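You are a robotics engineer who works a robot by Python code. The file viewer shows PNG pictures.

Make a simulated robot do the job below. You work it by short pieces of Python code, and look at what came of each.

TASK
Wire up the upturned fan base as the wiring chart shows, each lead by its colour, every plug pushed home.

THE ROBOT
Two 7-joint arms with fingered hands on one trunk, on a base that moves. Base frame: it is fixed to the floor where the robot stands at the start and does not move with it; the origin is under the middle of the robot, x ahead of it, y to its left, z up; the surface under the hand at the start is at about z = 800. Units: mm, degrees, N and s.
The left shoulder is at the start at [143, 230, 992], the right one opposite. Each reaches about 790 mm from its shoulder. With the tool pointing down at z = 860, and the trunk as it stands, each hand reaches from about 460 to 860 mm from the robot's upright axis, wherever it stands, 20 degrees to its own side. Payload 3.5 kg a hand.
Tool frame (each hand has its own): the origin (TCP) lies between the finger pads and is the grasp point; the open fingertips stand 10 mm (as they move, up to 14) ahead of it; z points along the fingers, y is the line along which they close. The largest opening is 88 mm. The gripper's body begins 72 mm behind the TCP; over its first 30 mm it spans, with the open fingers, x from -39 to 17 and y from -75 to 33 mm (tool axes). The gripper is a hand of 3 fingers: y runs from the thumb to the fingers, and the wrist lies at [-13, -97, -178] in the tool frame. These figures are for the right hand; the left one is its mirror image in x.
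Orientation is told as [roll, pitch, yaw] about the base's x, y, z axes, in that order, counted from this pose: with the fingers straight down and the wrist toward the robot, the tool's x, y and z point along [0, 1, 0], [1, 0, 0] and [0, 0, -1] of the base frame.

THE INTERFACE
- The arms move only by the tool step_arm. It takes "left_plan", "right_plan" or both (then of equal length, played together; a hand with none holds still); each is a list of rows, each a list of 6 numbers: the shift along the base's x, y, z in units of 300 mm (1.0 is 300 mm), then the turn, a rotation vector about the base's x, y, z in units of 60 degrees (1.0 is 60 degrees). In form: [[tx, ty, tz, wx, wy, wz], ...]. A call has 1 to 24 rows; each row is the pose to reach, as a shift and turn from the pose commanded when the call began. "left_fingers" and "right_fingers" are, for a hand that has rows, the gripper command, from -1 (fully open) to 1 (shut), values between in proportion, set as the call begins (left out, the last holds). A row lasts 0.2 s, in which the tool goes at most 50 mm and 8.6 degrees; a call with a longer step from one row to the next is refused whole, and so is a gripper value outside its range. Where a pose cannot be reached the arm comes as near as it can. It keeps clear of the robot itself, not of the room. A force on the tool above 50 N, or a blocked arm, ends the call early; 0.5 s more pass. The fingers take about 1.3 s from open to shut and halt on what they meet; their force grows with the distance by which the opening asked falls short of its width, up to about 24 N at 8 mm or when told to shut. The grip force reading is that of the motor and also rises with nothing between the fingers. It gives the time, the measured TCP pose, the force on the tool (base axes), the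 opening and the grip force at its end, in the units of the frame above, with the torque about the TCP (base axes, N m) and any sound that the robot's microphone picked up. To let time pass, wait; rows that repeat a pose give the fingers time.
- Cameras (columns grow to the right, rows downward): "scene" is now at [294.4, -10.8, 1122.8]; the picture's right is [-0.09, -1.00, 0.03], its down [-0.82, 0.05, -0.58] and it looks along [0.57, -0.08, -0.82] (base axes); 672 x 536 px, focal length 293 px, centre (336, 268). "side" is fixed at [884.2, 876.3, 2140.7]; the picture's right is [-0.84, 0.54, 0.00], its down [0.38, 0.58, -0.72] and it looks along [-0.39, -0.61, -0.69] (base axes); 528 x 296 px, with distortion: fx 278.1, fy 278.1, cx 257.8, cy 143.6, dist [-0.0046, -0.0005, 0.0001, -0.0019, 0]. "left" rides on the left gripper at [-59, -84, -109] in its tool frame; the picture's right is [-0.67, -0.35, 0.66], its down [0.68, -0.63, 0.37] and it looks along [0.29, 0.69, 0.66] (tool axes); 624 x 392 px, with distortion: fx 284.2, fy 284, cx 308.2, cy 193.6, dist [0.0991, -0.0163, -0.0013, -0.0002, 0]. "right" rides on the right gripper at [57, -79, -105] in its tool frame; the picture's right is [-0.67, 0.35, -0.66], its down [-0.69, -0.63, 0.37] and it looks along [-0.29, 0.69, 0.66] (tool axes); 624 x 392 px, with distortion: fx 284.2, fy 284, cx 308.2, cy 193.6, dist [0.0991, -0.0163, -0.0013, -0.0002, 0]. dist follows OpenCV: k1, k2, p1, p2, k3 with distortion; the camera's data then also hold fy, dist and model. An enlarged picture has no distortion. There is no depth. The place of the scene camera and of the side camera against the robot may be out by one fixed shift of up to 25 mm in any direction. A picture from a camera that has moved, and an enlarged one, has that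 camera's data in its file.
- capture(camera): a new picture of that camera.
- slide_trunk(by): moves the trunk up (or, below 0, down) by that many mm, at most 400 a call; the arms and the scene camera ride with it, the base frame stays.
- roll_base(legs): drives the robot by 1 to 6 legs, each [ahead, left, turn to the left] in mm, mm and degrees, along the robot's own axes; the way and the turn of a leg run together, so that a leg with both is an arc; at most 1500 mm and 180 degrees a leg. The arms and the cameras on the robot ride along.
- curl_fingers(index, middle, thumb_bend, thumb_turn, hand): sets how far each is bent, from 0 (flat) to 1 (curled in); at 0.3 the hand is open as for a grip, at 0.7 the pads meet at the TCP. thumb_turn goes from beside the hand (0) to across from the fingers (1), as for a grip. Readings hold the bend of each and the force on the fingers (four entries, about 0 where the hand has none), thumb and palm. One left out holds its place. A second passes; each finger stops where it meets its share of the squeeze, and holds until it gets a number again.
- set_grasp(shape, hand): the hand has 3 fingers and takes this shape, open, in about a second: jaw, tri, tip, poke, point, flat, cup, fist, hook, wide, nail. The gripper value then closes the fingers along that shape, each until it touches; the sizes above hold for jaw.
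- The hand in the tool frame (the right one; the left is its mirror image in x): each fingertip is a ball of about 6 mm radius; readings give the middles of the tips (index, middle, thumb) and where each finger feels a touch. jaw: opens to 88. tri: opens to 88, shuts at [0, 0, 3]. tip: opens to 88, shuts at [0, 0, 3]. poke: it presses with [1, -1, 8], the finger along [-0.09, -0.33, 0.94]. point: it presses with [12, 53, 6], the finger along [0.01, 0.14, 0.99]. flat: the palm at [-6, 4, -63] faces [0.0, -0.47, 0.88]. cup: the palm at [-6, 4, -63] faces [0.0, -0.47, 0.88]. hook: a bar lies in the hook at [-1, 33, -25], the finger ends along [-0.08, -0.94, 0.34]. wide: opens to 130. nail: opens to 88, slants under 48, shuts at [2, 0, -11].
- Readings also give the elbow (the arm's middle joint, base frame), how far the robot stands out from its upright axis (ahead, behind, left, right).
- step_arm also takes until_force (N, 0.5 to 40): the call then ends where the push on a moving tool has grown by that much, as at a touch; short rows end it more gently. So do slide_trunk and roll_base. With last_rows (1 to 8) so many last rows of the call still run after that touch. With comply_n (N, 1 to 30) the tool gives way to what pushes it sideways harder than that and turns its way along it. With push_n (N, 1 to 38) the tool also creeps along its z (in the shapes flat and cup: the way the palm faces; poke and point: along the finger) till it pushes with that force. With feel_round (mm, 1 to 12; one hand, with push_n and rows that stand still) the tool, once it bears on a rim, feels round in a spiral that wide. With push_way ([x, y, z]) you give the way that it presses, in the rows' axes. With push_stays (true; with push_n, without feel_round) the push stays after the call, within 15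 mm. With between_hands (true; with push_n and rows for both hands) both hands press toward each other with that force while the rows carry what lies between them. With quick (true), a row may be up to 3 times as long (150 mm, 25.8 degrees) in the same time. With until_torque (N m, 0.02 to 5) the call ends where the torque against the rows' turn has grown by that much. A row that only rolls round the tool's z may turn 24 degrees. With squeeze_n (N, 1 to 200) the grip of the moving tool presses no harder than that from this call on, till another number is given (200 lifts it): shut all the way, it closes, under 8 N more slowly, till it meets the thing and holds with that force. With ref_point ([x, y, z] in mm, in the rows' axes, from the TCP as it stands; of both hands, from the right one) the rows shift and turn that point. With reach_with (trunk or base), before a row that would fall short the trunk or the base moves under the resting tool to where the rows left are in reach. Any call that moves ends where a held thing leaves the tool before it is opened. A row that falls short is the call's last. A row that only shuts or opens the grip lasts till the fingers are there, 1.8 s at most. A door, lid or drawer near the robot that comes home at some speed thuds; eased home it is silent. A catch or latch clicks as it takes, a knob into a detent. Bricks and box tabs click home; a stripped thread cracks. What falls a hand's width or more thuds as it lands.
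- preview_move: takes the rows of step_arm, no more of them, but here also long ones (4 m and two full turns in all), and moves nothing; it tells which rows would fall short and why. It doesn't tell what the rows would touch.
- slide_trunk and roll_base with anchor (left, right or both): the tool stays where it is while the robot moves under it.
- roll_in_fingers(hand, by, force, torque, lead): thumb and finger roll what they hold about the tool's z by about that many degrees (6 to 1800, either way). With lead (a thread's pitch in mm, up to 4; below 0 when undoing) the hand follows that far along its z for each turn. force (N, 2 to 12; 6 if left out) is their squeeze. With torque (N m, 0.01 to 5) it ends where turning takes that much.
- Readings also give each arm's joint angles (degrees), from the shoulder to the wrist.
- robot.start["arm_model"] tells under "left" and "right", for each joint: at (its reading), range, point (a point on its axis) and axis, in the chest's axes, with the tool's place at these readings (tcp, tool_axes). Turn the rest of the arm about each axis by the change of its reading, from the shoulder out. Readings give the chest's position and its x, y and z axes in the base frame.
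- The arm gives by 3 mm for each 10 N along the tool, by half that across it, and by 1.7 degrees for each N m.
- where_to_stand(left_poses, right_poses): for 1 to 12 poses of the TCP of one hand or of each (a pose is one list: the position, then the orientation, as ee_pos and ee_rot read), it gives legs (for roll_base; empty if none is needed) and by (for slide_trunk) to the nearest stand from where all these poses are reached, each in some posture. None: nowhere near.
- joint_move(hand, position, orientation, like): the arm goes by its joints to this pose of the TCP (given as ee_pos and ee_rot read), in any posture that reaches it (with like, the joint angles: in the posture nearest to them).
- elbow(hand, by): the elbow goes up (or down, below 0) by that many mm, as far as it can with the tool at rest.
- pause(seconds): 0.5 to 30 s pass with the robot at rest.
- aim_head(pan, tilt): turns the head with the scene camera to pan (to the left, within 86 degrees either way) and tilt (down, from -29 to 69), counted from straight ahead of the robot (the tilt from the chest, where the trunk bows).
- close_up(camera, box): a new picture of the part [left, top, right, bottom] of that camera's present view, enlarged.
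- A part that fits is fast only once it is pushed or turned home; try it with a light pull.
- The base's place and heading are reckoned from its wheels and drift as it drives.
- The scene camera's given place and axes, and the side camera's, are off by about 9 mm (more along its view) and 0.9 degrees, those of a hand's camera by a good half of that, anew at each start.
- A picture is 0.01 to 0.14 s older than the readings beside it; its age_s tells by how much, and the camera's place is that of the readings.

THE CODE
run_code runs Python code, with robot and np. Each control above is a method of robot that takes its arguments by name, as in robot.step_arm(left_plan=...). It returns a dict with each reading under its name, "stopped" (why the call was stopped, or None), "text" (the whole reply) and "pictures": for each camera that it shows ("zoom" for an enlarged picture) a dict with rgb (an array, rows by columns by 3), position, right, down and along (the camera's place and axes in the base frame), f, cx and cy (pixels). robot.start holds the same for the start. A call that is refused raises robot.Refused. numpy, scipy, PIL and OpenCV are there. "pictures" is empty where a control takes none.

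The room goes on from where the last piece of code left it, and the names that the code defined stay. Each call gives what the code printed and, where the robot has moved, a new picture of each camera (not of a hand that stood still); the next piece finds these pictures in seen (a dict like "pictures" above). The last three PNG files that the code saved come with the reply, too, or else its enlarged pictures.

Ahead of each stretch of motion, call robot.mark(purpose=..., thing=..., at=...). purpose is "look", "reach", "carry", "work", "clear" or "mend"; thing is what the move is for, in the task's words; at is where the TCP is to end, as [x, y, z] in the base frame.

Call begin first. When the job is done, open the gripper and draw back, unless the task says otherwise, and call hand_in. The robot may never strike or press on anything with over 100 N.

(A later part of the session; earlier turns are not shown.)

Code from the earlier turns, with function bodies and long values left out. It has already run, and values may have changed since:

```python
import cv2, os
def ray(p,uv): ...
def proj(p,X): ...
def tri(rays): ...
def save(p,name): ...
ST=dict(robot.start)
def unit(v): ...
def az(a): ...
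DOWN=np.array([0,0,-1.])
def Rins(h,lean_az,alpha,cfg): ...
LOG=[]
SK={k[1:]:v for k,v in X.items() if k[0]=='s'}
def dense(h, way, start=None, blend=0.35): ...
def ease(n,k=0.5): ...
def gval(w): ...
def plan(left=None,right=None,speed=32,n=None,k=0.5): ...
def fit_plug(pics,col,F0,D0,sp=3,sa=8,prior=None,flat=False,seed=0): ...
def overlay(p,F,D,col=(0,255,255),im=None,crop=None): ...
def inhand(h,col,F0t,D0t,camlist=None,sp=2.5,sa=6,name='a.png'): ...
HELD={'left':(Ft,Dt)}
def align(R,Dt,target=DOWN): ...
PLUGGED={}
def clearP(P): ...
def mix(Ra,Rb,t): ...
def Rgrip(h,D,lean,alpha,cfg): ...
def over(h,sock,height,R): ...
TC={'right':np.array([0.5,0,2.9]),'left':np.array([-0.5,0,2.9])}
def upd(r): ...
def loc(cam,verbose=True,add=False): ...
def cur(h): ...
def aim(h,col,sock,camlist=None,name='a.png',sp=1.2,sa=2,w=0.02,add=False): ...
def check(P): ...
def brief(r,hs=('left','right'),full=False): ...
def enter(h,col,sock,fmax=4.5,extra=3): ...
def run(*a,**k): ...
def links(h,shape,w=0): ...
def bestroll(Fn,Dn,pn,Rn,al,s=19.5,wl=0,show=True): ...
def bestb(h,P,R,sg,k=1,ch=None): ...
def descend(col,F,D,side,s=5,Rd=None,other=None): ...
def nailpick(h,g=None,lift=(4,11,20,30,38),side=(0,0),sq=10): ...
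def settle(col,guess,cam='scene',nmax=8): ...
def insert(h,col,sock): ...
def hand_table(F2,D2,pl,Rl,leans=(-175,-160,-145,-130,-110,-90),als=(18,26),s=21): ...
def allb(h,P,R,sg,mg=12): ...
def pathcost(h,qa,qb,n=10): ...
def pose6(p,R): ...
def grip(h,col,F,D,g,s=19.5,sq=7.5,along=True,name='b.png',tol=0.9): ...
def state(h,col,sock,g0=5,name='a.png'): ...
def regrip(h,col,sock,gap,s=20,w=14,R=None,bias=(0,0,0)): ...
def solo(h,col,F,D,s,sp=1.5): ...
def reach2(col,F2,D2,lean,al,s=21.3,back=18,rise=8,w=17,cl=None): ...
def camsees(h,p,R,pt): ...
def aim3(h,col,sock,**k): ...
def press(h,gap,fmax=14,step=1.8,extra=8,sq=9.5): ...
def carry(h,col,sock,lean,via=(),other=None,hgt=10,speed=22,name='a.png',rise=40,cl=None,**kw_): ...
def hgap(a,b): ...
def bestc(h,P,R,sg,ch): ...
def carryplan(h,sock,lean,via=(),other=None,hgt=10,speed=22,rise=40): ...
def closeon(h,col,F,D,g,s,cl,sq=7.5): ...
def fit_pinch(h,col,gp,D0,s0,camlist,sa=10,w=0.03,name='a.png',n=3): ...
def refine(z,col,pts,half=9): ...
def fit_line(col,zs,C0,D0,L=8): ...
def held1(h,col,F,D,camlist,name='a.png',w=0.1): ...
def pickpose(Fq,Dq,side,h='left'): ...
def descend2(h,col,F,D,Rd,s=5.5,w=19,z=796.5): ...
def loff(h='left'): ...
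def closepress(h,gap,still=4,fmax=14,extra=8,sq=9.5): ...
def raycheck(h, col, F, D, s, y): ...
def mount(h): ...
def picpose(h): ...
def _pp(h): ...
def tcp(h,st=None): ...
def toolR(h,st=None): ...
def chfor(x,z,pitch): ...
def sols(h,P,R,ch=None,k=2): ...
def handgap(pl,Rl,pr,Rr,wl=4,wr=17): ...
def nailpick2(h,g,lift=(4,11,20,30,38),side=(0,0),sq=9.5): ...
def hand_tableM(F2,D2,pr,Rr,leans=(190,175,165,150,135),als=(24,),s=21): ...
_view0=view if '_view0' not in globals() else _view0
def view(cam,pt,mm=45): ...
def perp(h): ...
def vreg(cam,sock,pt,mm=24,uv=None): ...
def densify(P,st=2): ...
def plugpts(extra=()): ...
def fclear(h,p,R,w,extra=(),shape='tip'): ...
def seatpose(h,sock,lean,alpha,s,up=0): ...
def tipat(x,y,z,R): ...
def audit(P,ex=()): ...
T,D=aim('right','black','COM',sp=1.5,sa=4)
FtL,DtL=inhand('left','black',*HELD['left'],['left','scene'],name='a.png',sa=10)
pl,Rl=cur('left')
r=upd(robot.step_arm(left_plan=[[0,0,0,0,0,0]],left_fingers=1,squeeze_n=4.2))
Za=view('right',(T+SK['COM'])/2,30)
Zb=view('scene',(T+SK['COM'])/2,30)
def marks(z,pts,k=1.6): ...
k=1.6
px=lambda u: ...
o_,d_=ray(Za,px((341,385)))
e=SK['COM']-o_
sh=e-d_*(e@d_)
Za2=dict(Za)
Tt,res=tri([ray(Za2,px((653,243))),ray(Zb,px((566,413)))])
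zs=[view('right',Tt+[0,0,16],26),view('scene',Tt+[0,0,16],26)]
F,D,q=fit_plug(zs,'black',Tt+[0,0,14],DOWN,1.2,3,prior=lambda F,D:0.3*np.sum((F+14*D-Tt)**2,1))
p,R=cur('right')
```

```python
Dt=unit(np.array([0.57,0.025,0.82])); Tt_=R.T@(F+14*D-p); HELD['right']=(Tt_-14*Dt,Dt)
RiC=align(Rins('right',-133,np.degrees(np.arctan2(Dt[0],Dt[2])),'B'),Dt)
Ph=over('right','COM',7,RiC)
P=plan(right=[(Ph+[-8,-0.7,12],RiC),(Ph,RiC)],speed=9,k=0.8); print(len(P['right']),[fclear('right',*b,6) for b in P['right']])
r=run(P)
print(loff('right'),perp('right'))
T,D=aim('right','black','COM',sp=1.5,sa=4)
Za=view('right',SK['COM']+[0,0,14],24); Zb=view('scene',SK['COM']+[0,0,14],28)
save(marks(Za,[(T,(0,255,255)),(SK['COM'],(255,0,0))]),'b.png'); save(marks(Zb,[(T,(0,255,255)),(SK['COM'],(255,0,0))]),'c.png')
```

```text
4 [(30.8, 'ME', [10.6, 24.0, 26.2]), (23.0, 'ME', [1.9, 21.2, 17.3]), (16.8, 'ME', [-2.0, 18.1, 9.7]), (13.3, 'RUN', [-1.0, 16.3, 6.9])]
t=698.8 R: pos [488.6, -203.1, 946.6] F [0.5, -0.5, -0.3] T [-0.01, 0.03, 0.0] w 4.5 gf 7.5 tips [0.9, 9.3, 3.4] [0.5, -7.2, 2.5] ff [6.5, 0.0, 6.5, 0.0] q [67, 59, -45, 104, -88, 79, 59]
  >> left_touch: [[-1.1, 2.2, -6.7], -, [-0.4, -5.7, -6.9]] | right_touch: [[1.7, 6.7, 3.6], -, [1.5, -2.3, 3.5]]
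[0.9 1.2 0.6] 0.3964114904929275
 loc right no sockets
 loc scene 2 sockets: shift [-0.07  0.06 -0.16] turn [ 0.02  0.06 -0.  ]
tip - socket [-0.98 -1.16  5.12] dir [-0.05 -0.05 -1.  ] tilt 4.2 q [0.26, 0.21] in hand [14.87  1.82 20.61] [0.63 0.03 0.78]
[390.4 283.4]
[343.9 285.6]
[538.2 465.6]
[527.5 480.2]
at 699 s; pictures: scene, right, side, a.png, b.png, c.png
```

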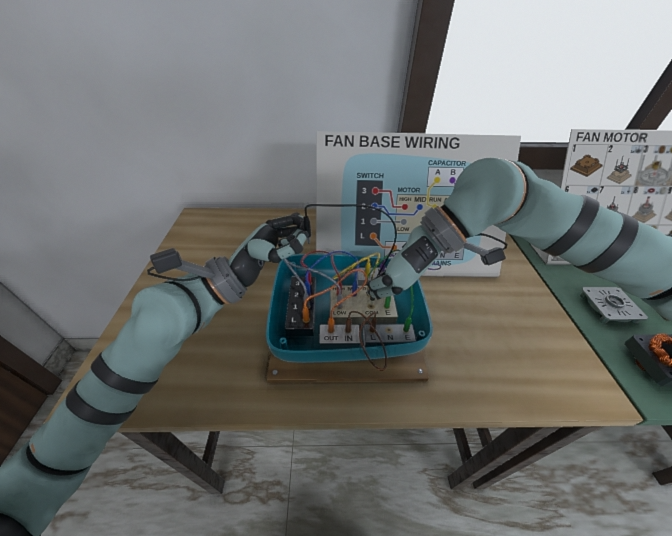

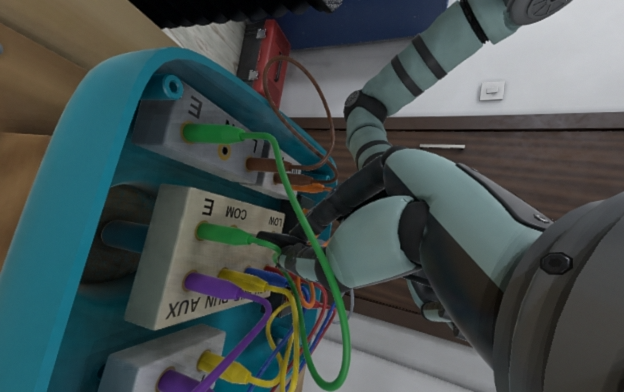

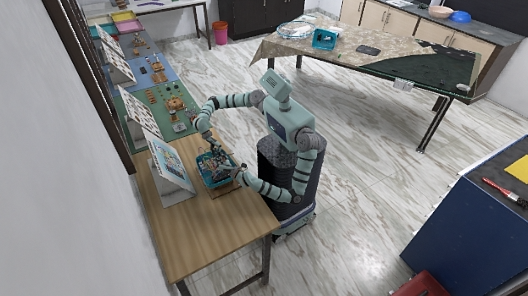

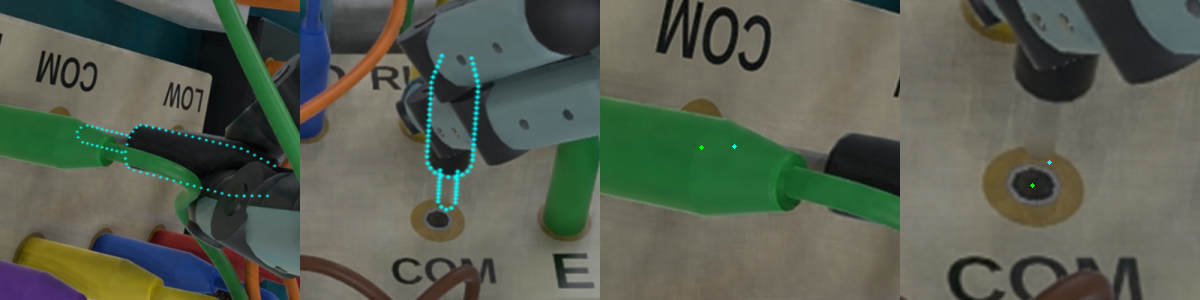

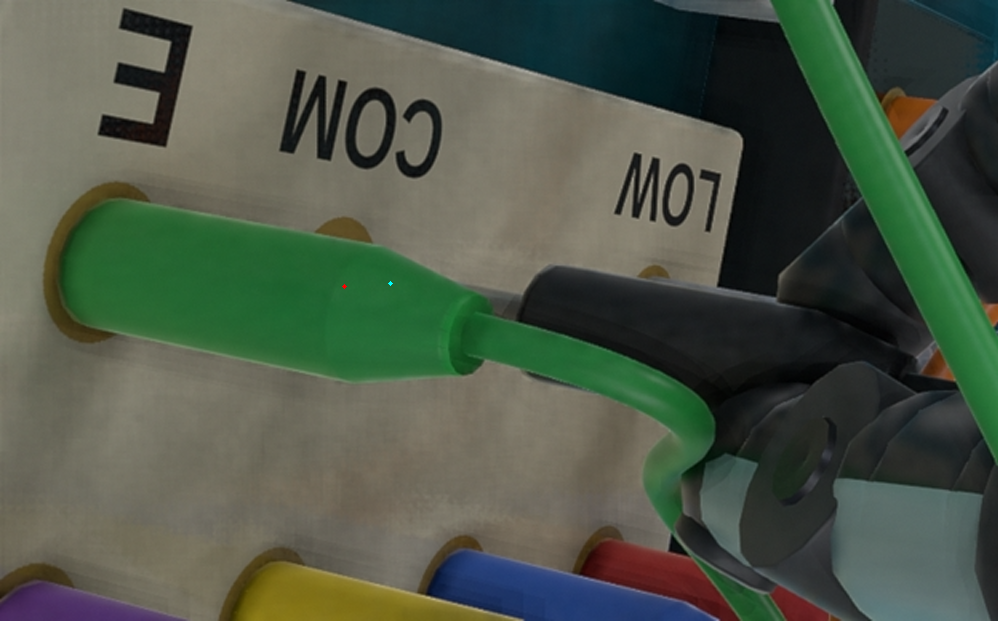

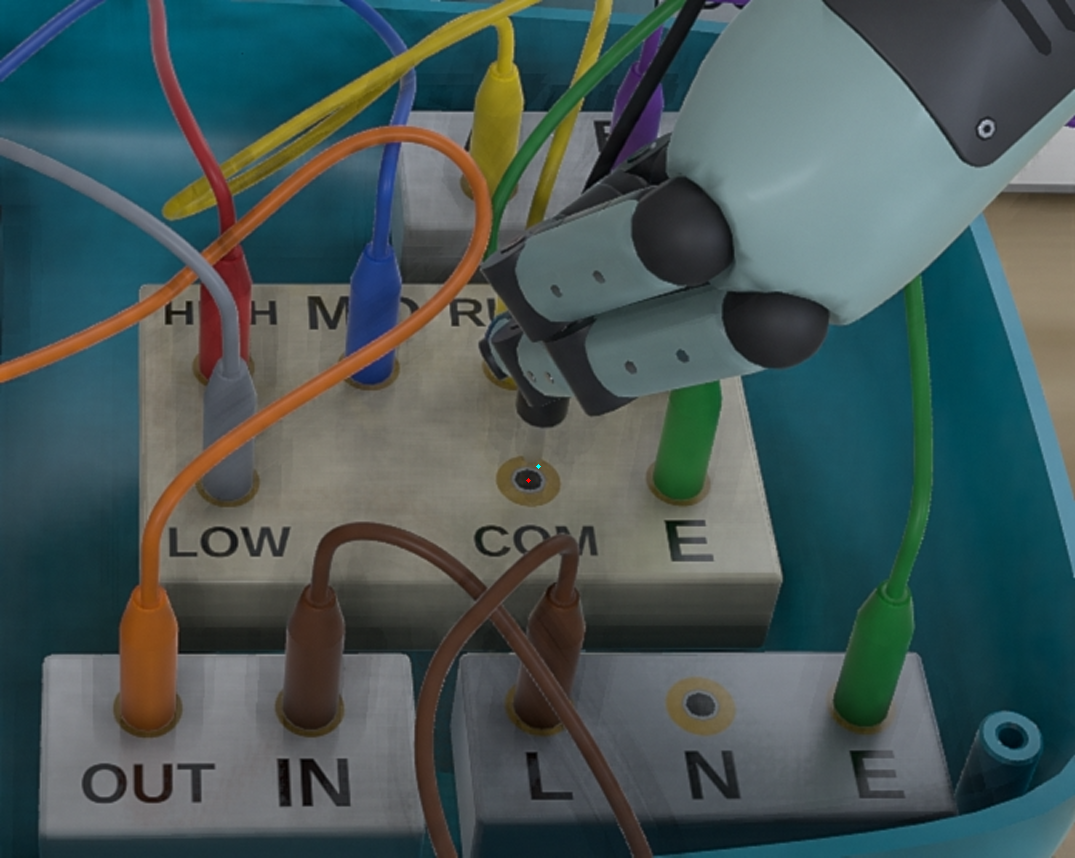

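```python
Hold0=(Tt_-14*Dt,Dt); p,R=cur('right'); F0=p+R@Hold0[0]; D0=R@Hold0[1]; print('old model tip',F0+14*D0-SK['COM'],D0)
Zr=view('right',F0,20); Zr=dict(Zr); Zr['position']=Zr['position']+sh
Zs=view('scene',F0+[0,0,-8],12)
im=Zs['rgb'].astype(float); im=np.clip((im-90)*3+90,0,255); Zs2=dict(Zs); Zs2['rgb']=im.astype(np.uint8)
save(np.hstack([overlay(Zr,F0,D0,crop=22),overlay(Zs2,F0,D0,crop=20)]),'a.png')
u=proj(Zs,SK['COM']+[0,0,6])[0]; cr=Zs2['rgb'][int(u[1])-70:int(u[1])+50,int(u[0])-60:int(u[0])+60]; save(cv2.resize(cr,None,fx=7,fy=7,interpolation=cv2.INTER_CUBIC),'b.png')
for hgt in (0,5,7): print(hgt,(proj(Zs,SK['COM']+[0,0,hgt])[0]-[int(u[0])-60,int(u[1])-70]+0.5)*7)
print('model tip',(proj(Zs,F0+14*D0)[0]-[int(u[0])-60,int(u[1])-70]+0.5)*7, 'front',(proj(Zs,F0)[0]-[int(u[0])-60,int(u[1])-70]+0.5)*7)
```

```text
old model tip [ 0.08 -0.21  4.36] [-0.  0. -1.]
0 [412.71 592.33]
5 [425.68 511.79]
7 [430.92 479.25]
model tip [429.01 520.25] front [467.8  288.11]
at 699 s; pictures: a.png, b.png
```

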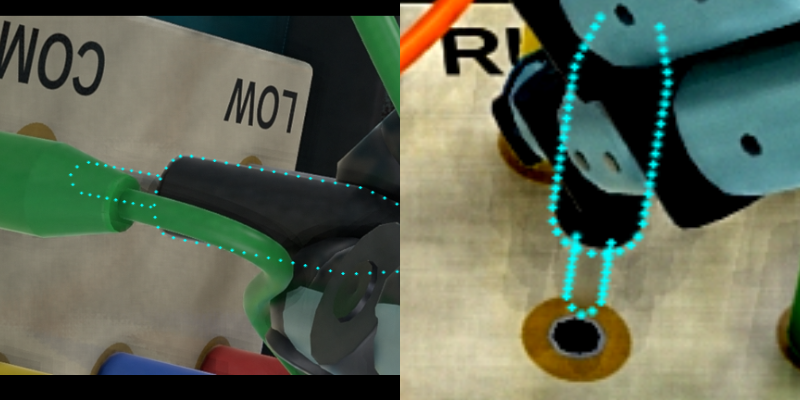

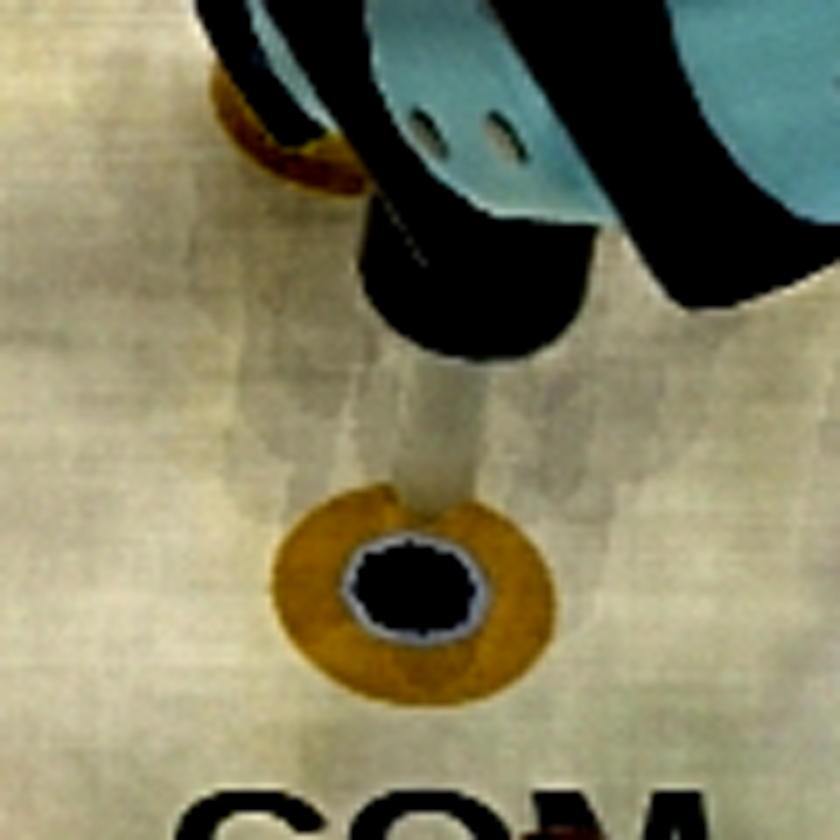

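```python
HELD['right']=Hold0
r=enter('right','black','COM',fmax=4)
p,R=cur('right'); F0=p+R@Hold0[0]; print('front - socket by model',F0-SK['COM'],perp('right'))
Zr=view('right',SK['COM']+[0,0,14],22); Zs=view('scene',SK['COM']+[0,0,10],20); save(Zr,'a.png'); save(Zs,'b.png')
```

```text
t=701.4 R: pos [487.9, -202.2, 934.7] F [-0.6, 0.1, -1.9] T [-0.02, 0.01, -0.05] w 4.3 gf 7.6 tips [0.9, 9.3, 3.4] [0.5, -7.2, 2.5] ff [6.0, 0.0, 5.7, 0.0] q [66, 58, -46, 104, -89, 78, 59]
  >> left_touch: [[-0.9, 2.2, -7.2], -, [-1.1, -6.1, -6.6]] | right_touch: [[2.2, 6.0, 3.9], -, [2.2, -2.1, 3.5]] | stopped in row 9 (right hand): the force on the tool changed by as much as was asked; the commanded pose now l
front - socket by model [-1.9  -1.51  6.85] 0.7748042768725399
at 701 s; pictures: scene, right, side, a.png, b.png
```

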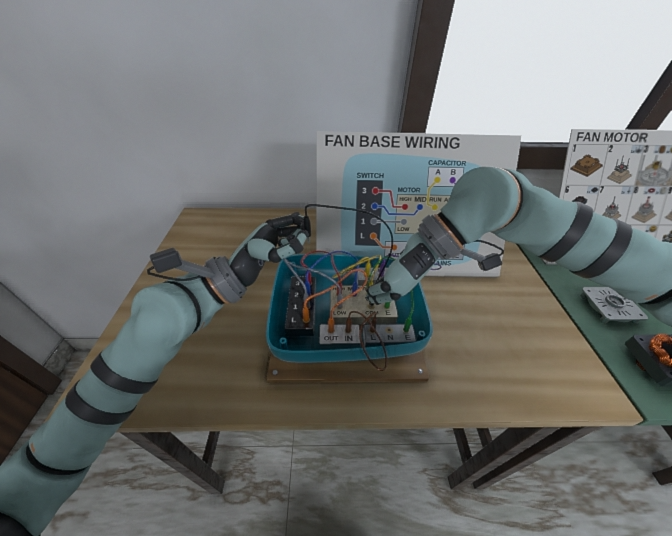

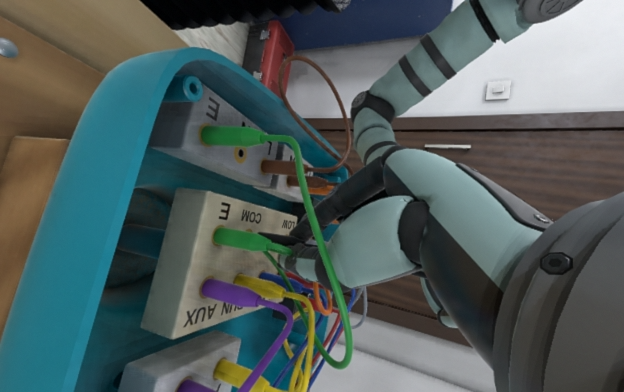

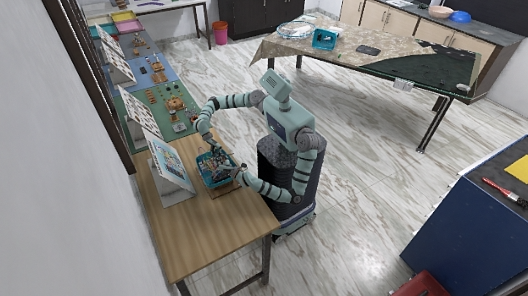

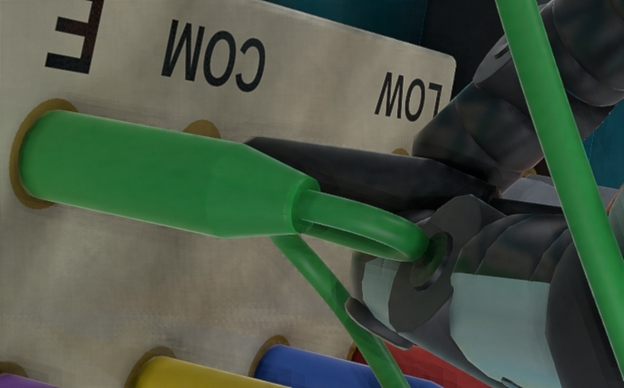

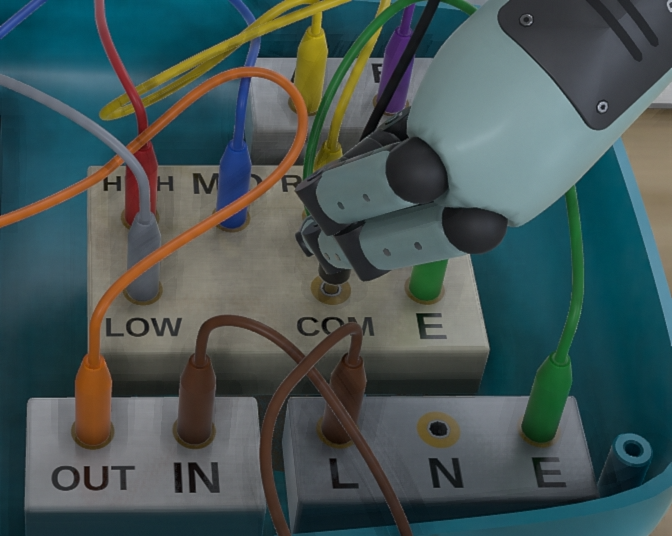

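```python
r=press('right',6.5,extra=7)
print(ST['right_touch'],ST['right_fingertips'])
Zr=view('right',SK['COM']+[0,0,14],22); Zs=view('scene',SK['COM']+[0,0,10],20); Zd=view('side',SK['COM']+[0,0,10],20); save(Zr,'a.png'); save(Zs,'b.png'); save(Zd,'c.png')
```

```text
t=703.5 R: pos [487.9, -203.3, 926.3] F [-0.2, 1.3, 9.3] T [-0.01, 0.03, 0.02] w 3.1 gf 9.4 tips [1.1, 7.3, 3.5] [-2.8, -6.6, 1.9] ff [9.7, 0.0, 9.2, 0.0] q [65, 58, -46, 104, -89, 77, 58]
  >> left_touch: [[-1.1, 2.2, -6.9], -, [-0.7, -6.4, -7.2]] | right_touch: [[1.3, 5.2, 3.0], -, [-1.4, -2.7, 2.3]]
[[1.3, 5.2, 3.0], None, [-1.4, -2.7, 2.3]] [[1.1, 7.3, 3.5], [-6.5, -1.8, -48.7], [-2.8, -6.6, 1.9]]
at 703 s; pictures: scene, right, side, a.png, b.png, c.png
```

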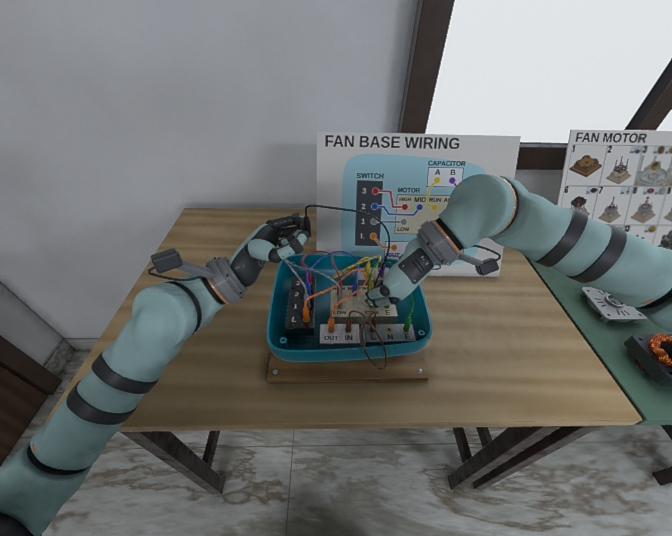

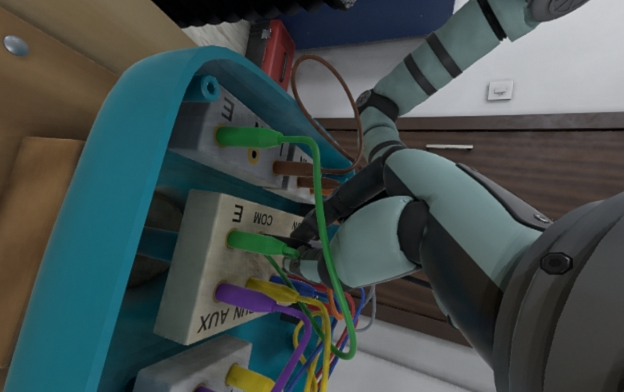

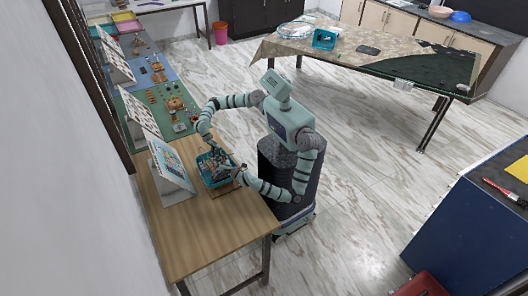

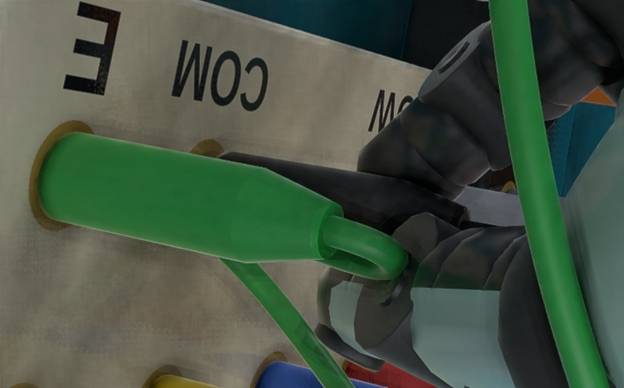

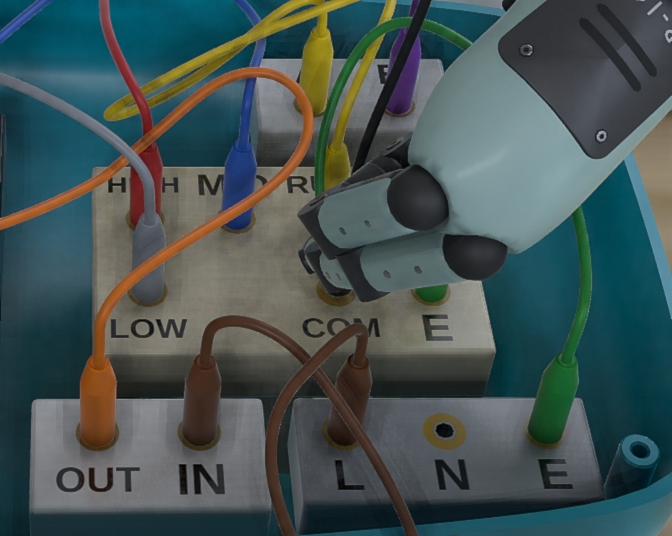

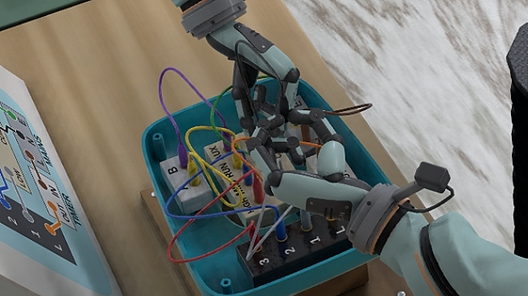

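```python
def crop(cam,pt,mm,k=None,gain=1.6,marks_=()):
    z=view(cam,pt,12); u=proj(z,pt)[0]; hh=mm*z['f']/((pt-z['position'])@z['along']); M=np.float32([[300/hh,0,300-u[0]*300/hh],[0,300/hh,300-u[1]*300/hh]])
    im=cv2.warpAffine(z['rgb'],M,(600,600),flags=cv2.INTER_CUBIC); im=np.clip(255*(im/255.)**(1/gain),0,255).astype(np.uint8)
    for P_,c_ in marks_:
        v=M@np.r_[proj(z,P_)[0],1]; cv2.circle(im,(int(v[0]),int(v[1])),2,c_,-1)
    return im
S=SK['COM']; ring=lambda S,g,c:[(S+[4.5*np.cos(a),4.5*np.sin(a),g],c) for a in np.linspace(0,6.28,24)]
save(np.hstack([crop('scene',S+[0,0,4],18,marks_=ring(S,0,(255,0,0))),crop('right',S+[0,0,4],16,marks_=ring(S,0,(255,0,0)))]),'a.png')
save(np.hstack([crop('side',S+[0,0,8],40),crop('left',S+[0,0,8],25)]),'b.png')
print([(r['time_s'],r.get('heard'),r['right_force'][2],r['left_force'][2]) for r in LOG if 'heard' in r])
```

```text
Traceback (most recent call last):
  File "code406", line 9, in <module>
    save(np.hstack([crop('side',S+[0,0,8],40),crop('left',S+[0,0,8],25)]),'b.png')
                                              ~~~~^^^^^^^^^^^^^^^^^^^^^
  File "code406", line 2, in crop
    z=view(cam,pt,12); u=proj(z,pt)[0]; hh=mm*z['f']/((pt-z['position'])@z['along']); M=np.float32([[300/hh,0,300-u[0]*300/hh],[0,300/hh,300-u[1]*300/hh]])
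                         ~~~~^^^^^^
  File "code4", line 19, in proj
    X=np.array(X,float).reshape(-1,3); c=(X-p['position'])@camR(p)
                                            ~^^^^^^^^^^^^
TypeError: 'NoneType' object is not subscriptable
at 703 s; pictures: a.png
```

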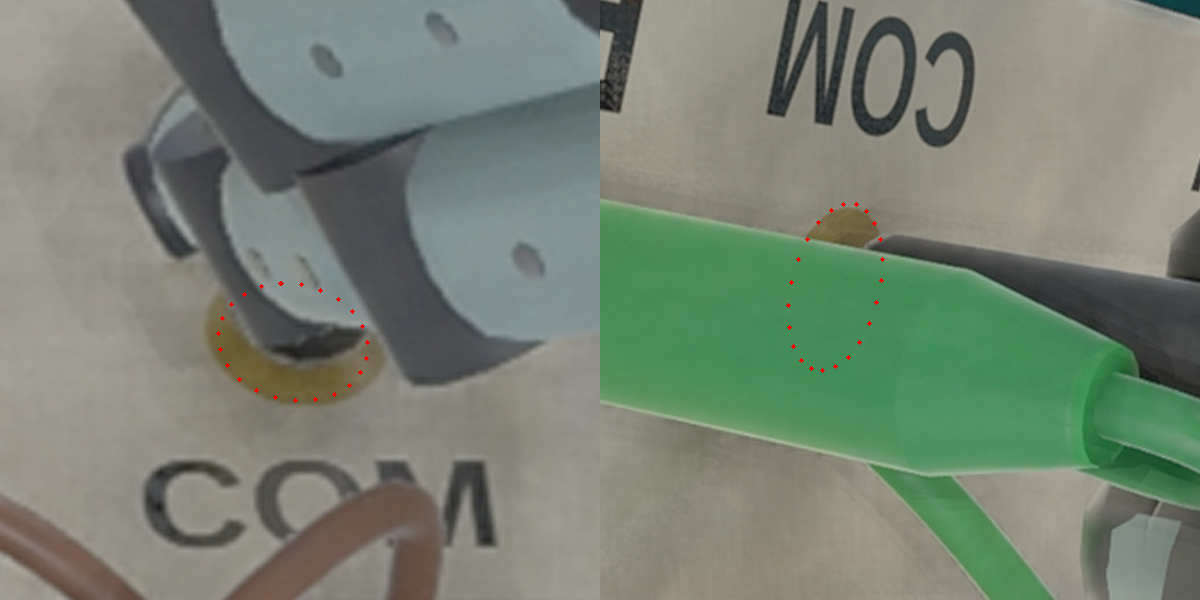

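```python
for i,r in enumerate(LOG):
    for h in('right',):
        if r.get(h+'_shape')=='tip' and (r[h+'_force'][2]>3.5 or 'heard' in r):
            ft=r[h+'_fingertips']; print(r['time_s'],'snap' if 'heard' in r else '    ',r[h+'_ee_pos'],r[h+'_force'],ft[0],ft[2],r[h+'_finger forces'],r.get(h+'_touch'))
save(crop('side',S+[0,0,8],40),'b.png')
print(r['text'][:300])
```

```text
91.2 snap [514.8, -153.5, 919.1] [-1.7, -0.4, 13.6] [0.6, 7.3, 4.1] [-1.6, -7.5, 2.3] [24.9, 0.1, 0.0, 0.0, 24.2, 0.0] [[0.5, 3.9, 3.8], None, [-1.1, -4.9, 1.6]]
95.4      [513.6, -152.4, 918.2] [-3.7, 0.6, 10.6] [1.7, 3.9, 2.9] [-4.9, -7.8, 2.4] [27.2, 0.0, 0.1, 0.1, 23.9, 0.0] [[1.0, 3.3, 3.4], None, [-3.6, -5.2, 0.9]]
114.0 snap [546.8, -97.6, 915.7] [4.1, 7.7, 4.8] [2.3, -2.3, 2.3] [-6.1, 1.9, -1.0] [18.9, 0.0, 0.1, 0.1, 3.1, 0.1] [[1.5, 0.5, -2.8], None, [0.3, -4.3, -16.9]]
132.5      [544.2, -103.3, 921.9] [0.6, 0.4, 7.5] [1.3, 7.1, 4.2] [-1.0, -8.4, 1.7] [8.8, 0.1, 0.1, 0.1, 8.1, 0.1] [[-0.1, 4.9, 3.9], None, [-0.6, -4.2, 2.0]]
133.3      [544.5, -101.8, 919.7] [-1.2, 1.7, 10.5] [1.3, 7.1, 4.2] [-1.0, -8.4, 1.7] [9.6, 0.0, 0.1, 0.0, 7.7, 0.1] [[0.4, 3.6, 4.2], None, [-0.8, -5.4, 2.2]]
162.3 snap [556.2, -234.1, 919.1] [0.5, 1.1, 10.2] [0.0, 7.8, 2.7] [-2.4, -8.6, 1.7] [8.6, 0.1, 0.0, 0.0, 8.5, 0.0] [[1.4, 5.3, 3.2], None, [-2.2, -3.6, 1.7]]
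187.0 snap [509.0, -228.6, 917.7] [-1.3, -1.2, 13.3] [1.5, 5.5, 3.5] [-1.7, -10.6, 1.8] [9.4, 0.0, 0.0, 0.1, 10.8, 0.0] [[0.2, 2.2, 4.7], None, [-2.0, -6.0, 2.4]]
214.5 snap [443.2, -161.7, 918.0] [1.4, -0.4, 10.2] [1.4, 8.9, 2.4] [-1.2, -7.1, 2.1] [7.1, 0.0, 0.0, 0.0, 8.5, 0.0] [[0.5, 5.4, 2.8], None, [-0.7, -2.2, 2.6]]
279.9 snap [441.4, -196.4, 918.2] [1.1, 2.1, 11.5] [1.0, 6.7, 3.3] [-3.1, -8.0, 3.4] [10.4, 0.0, 0.1, 0.0, 10.1, 0.0] [[1.6, 3.9, 2.9], None, [-1.0, -4.2, 2.0]]
321.0 snap [514.0, -178.4, 919.4] [0.6, -1.5, 6.8] [0.8, 6.7, 3.0] [-2.0, -9.0, 2.4] [7.6, 0.1, 0.0, 0.1, 9.2, 0.0] [[-0.6, 4.2, 3.4], None, [-1.1, -4.9, 3.6]]
348.8 snap [519.0, -99.1, 920.1] [-0.3, -0.4, 10.4] [0.9, 7.6, 3.8] [-1.4, -8.4, 3.2] [10.0, 0.1, 0.0, 0.0, 10.8, 0.1] [[-0.1, 3.9, 4.2], None, [-1.6, -5.0, 3.7]]
379.3      [443.8, -134.1, 918.0] [2.4, 0.5, 9.1] [1.8, 8.0, 2.7] [-1.9, -7.9, 2.0] [6.5, 0.0, 0.0, 0.0, 8.1, 0.0] [[0.9, 4.0, 3.2], None, [-0.9, -3.7, 1.4]]
384.5 snap [444.2, -135.9, 921.1] [-0.1, -0.1, 10.8] [2.8, 5.6, 3.1] [-2.3, -10.8, 2.1] [10.5, 0.1, 0.0, 0.0, 10.8, 0.0] [[2.5, 3.2, 4.4], None, [-1.2, -5.3, 2.2]]
401.3 snap [466.1, -99.1, 918.2] [2.0, 0.4, 12.6] [3.1, 7.5, 3.8] [-2.9, -8.0, 1.8] [10.0, 0.1, 0.1, 0.0, 11.4, 0.0] [[0.7, 4.6, 4.2], None, [-1.7, -3.7, 1.3]]
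450.3 snap [559.0, -208.0, 919.3] [0.3, -0.7, 8.3] [1.2, 7.8, 2.4] [-2.4, -7.1, 1.8] [8.6, 0.0, 0.1, 0.0, 9.8, 0.0] [[-0.7, 3.9, 2.1], None, [-0.5, -3.9, 1.7]]
502.8 snap [511.3, -205.2, 920.9] [1.2, -2.5, 10.1] [-0.1, 9.3, 2.9] [-1.6, -7.0, 2.4] [8.9, 0.0, 0.0, 0.0, 10.1, 0.1] [[0.4, 5.3, 3.1], None, [-0.9, -3.0, 2.4]]
562.8 snap [485.0, -228.9, 919.6] [0.1, -0.7, 8.7] [1.1, 6.7, 3.2] [-1.2, -10.9, 1.9] [9.5, 0.0, 0.0, 0.0, 9.5, 0.0] [[1.0, 3.8, 2.6], None, [-1.6, -5.6, 2.7]]
583.4 snap [436.8, -246.7, 922.7] [0.4, 0.1, 11.9] [0.7, 6.2, 3.8] [0.2, -10.2, 1.3] [9.4, 0.0, 0.0, 0.0, 10.4, 0.0] [[0.3, 2.8, 2.6], None, [-0.1, -5.9, 2.0]]
703.5      [487.9, -203.3, 926.3] [-0.2, 1.3, 9.3] [1.1, 7.3, 3.5] [-2.8, -6.6, 1.9] [9.7, 0.0, 0.1, 0.1, 9.2, 0.0] [[1.3, 5.2, 3.0], None, [-1.4, -2.7, 2.3]]
time_s: 703.5
left_ee_pos: [497.4, -112.4, 1048.9]
left_ee_rot: [-109.8, -0.1, -11.8]
left_force: [0.6, 0.1, 0.0]
left_ft_torque: [0.02, -0.01, 0.01]
left_grip_width: 2.2
left_grip_force: 3.8
left_shape: nail
left_bend: [0.75, 0.99, 0.5, 1.0]
left_finger forces: [3.8, 0.0, 0.0, 0.0, 3.7, 0.1]
left_f
at 703 s; pictures: b.png
```

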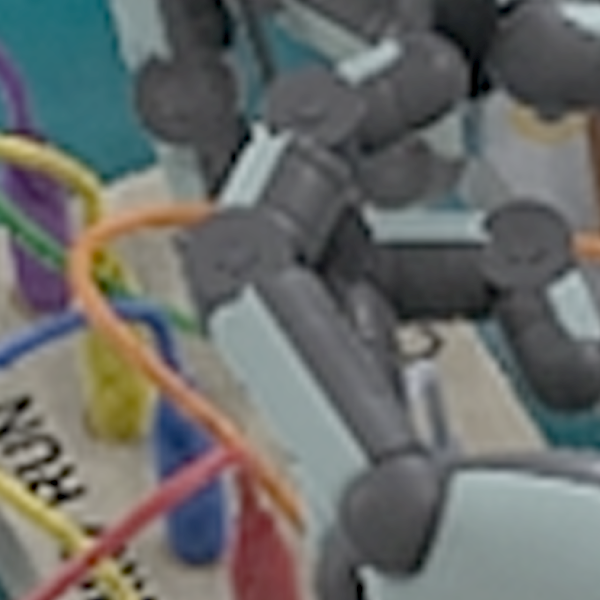

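```python
r=upd(robot.step_arm(right_plan=[[0,0,-s/300,0,0,0] for s in(1.2,2.4,3.6,4.8,6.0)],until_force=6)); brief(r,['right'])
save(np.hstack([crop('scene',S+[0,0,4],18,marks_=ring(S,0,(255,0,0))),crop('right',S+[0,0,4],16,marks_=ring(S,0,(255,0,0)))]),'a.png')
```

```text
t=704.9 R: pos [488.1, -202.4, 920.5] F [0.0, 1.7, 13.7] T [-0.01, 0.04, 0.0] w 3.1 gf 9.4 tips [1.1, 7.3, 3.5] [-4.6, -6.6, 1.6] ff [9.8, 0.0, 8.9, 0.0] q [64, 58, -47, 104, -89, 77, 58]
  >> left_touch: [[-1.1, 1.2, -6.6], -, [-1.3, -6.3, -6.8]] | right_touch: [[1.1, 5.4, 3.2], -, [-2.6, -2.9, 0.2]] | heard: snap
at 705 s; pictures: scene, right, side, a.png
```

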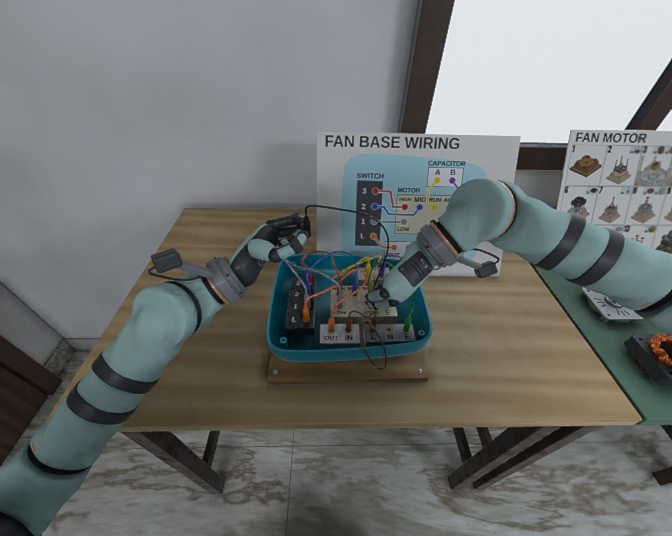

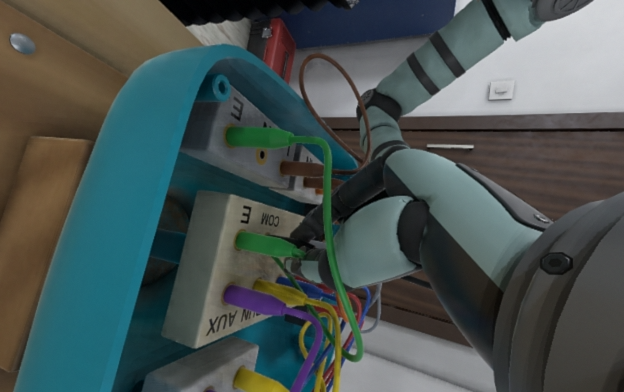

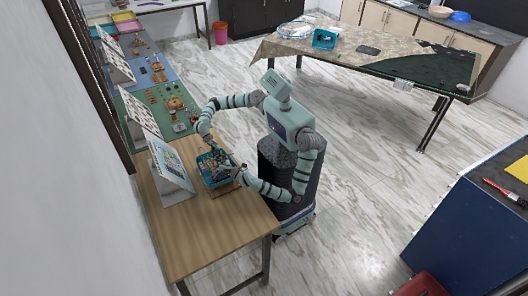

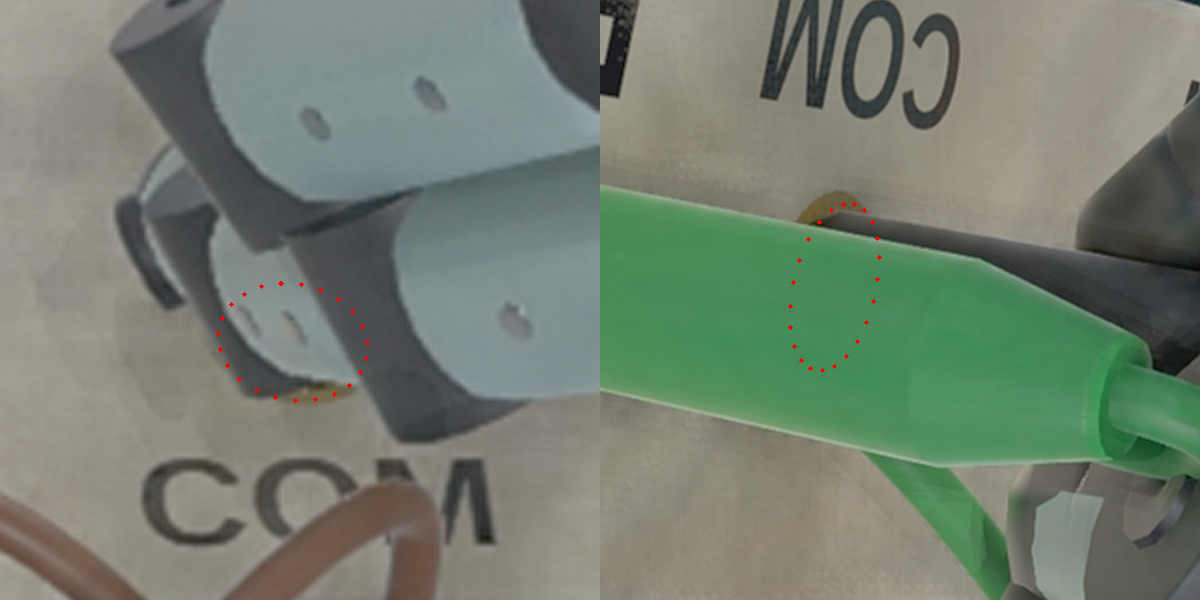

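```python
PLUGGED['COM']='black'; HELD.pop('right',None)
FtL,DtL=inhand('left','black',FtL,DtL,['left','scene'],name='a.png',sa=8); HELD['left']=(FtL,DtL); print('axis',FtL+DtL*(-2.5-FtL[0])/DtL[0])
pl,Rl=cur('left'); FL,DL=pl+Rl@FtL,Rl@DtL; print(FL,DL)
for lean in(-150,-160,-168,-176):
    for al in(22,26,30):
        Rg=Rgrip('right',DL,lean,al,'B'); Pg=FL-DL*21-Rg@TC['right']; print(lean,al,round(handgap(pl,Rl,Pg,Rg,3,18),1),round(handgap(pl,Rl,Pg,Rg,3,6),1),end=' | ')
    print()
save(_view0('scene',np.array([490,-160,1010.]),110),'b.png'); save(_view0('side',np.array([490,-160,1010.]),110),'c.png')
```

```text
in hand: front [ 2.75 -1.85 -6.91] dir [ 0.95  0.01 -0.32] alpha 108.6 q [0.25, 0.42] | world tip [ 498.19 -106.14 1029.47] dir [ 0.01 -0.02 -1.  ]
axis [-2.5  -1.93 -5.14]
[ 498.02 -105.84 1043.47] [ 0.01 -0.02 -1.  ]
-150 22 4.8 4.2 | -150 26 4.8 4.2 | -150 30 4.8 4.2 | 
-160 22 5.4 4.3 | -160 26 5.4 4.3 | -160 30 5.4 4.3 | 
-168 22 6.0 4.5 | -168 26 6.0 4.5 | -168 30 6.1 4.5 | 
-176 22 6.4 4.7 | -176 26 6.4 4.8 | -176 30 6.4 4.8 | 
at 705 s; pictures: a.png, b.png, c.png
```

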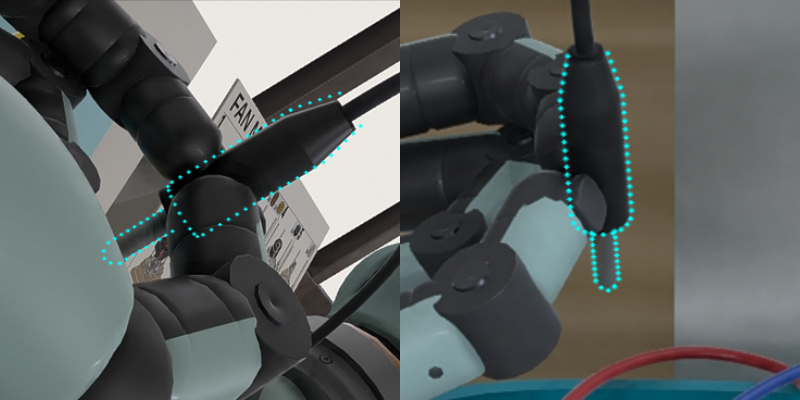

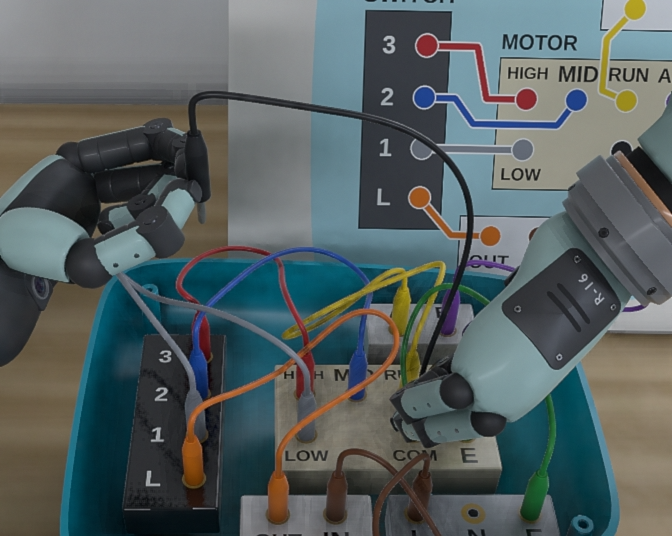

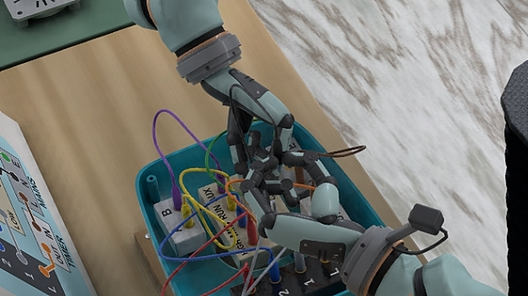

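```python
p0,Ra=cur('right'); Rg=Rgrip('right',DL,-168,26,'B'); Pg=FL-DL*21.3-Rg@TC['right']; Ppre=Pg+az(-168)*26+[0,0,11]
st=(p0+[0,0,6],Ra)
W=[(p0+[-2,-1,36],Ra),(np.array([456,-215,1005.]),mix(Ra,Rg,0.35)),(np.array([448,-150,1075.]),Rg),(Ppre,Rg)]
at,L=dense('right',W,start=st); n=int(np.ceil(L/24)); Pr=[(p0+[0,0,s],Ra) for s in(1.5,3.5,6)]+[at(u) for u in ease(n,0.9)]
for b in Pr: print(b[0].round(),round(handgap(pl,Rl,*b,3,16)),fclear('right',*b,15)[:2])
print(check({'right':Pr}),clearP({'right':Pr}))
```

```text
[ 487. -204.  922.] 116 (-0.0, 'AUX')
[ 487. -204.  924.] 115 (0.5, 'AUX')
[ 487. -204.  926.] 114 (1.0, 'AUX')
[ 487. -204.  934.] 111 (2.8, 'COM')
[ 486. -205.  951.] 105 (9.3, 'COM')
[ 477. -208.  971.] 101 (28.5, 'ME')
[ 463. -212.  993.] 98 (49.0, 'L')
[ 455. -205. 1015.] 89 (69.0, 'L')
[ 453. -187. 1035.] 70 (89.6, 'IN')
[ 450. -169. 1054.] 54 (107.4, 'IN')
[ 450. -152. 1071.] 45 (124.6, 'OUT')
[ 459. -131. 1077.] 28 (131.2, 'OUT')
[ 467. -117. 1078.] 19 (131.3, 'SL')
[ 471. -110. 1078.] 16 (131.6, 'SL')
every row is in reach {'right': (15.3, 'plugs', 'finger')}
at 705 s; pictures: scene, side
```

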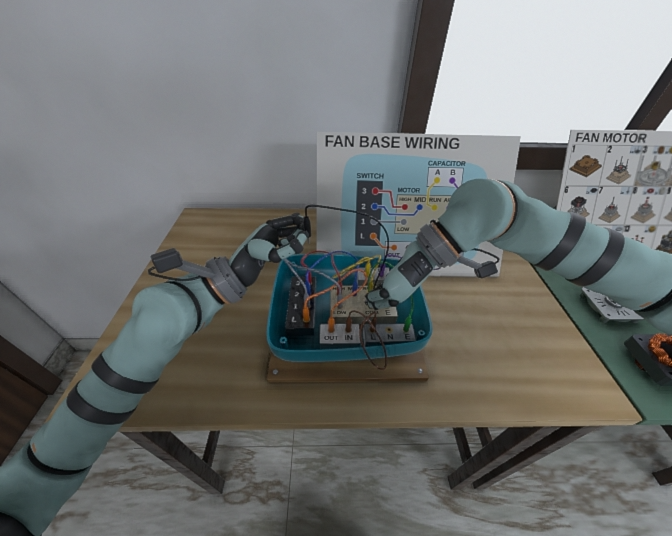

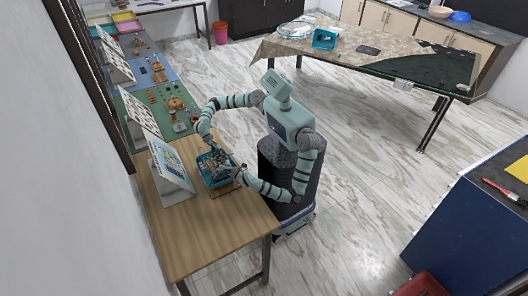

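```python
robot.mark(purpose='reach',thing='black lead, second plug',at=[float(v) for v in Pg])
r=run({'right':Pr},rf=gval(16))
FtL,DtL=inhand('left','black',FtL,DtL,['left','scene','right'],name='a.png',sa=8); HELD['left']=(FtL,DtL)
save(_view0('side',np.array([490,-200,940.]),90),'b.png')
```

```text
t=708.2 R: pos [471.5, -109.3, 1074.1] F [0.2, 0.6, 0.2] T [0.02, 0.0, 0.0] w 15.8 gf 0.0 tips [1.1, 13.7, 3.8] [-0.7, -14.5, 3.5] ff [0.0, 0.0, 0.0, 0.0] q [92, 50, -49, 111, -112, 80, 129]
  >> left_touch: [[-1.3, 1.9, -6.4], -, [-1.3, -6.6, -7.8]]
in hand: front [ 3.79 -1.12 -6.28] dir [ 0.95  0.03 -0.32] alpha 108.9 q [0.29, 0.36, 0.35] | world tip [ 498.77 -105.88 1028.61] dir [ 0.03 -0.02 -1.  ]
at 708 s; pictures: scene, right, side, a.png, b.png
```

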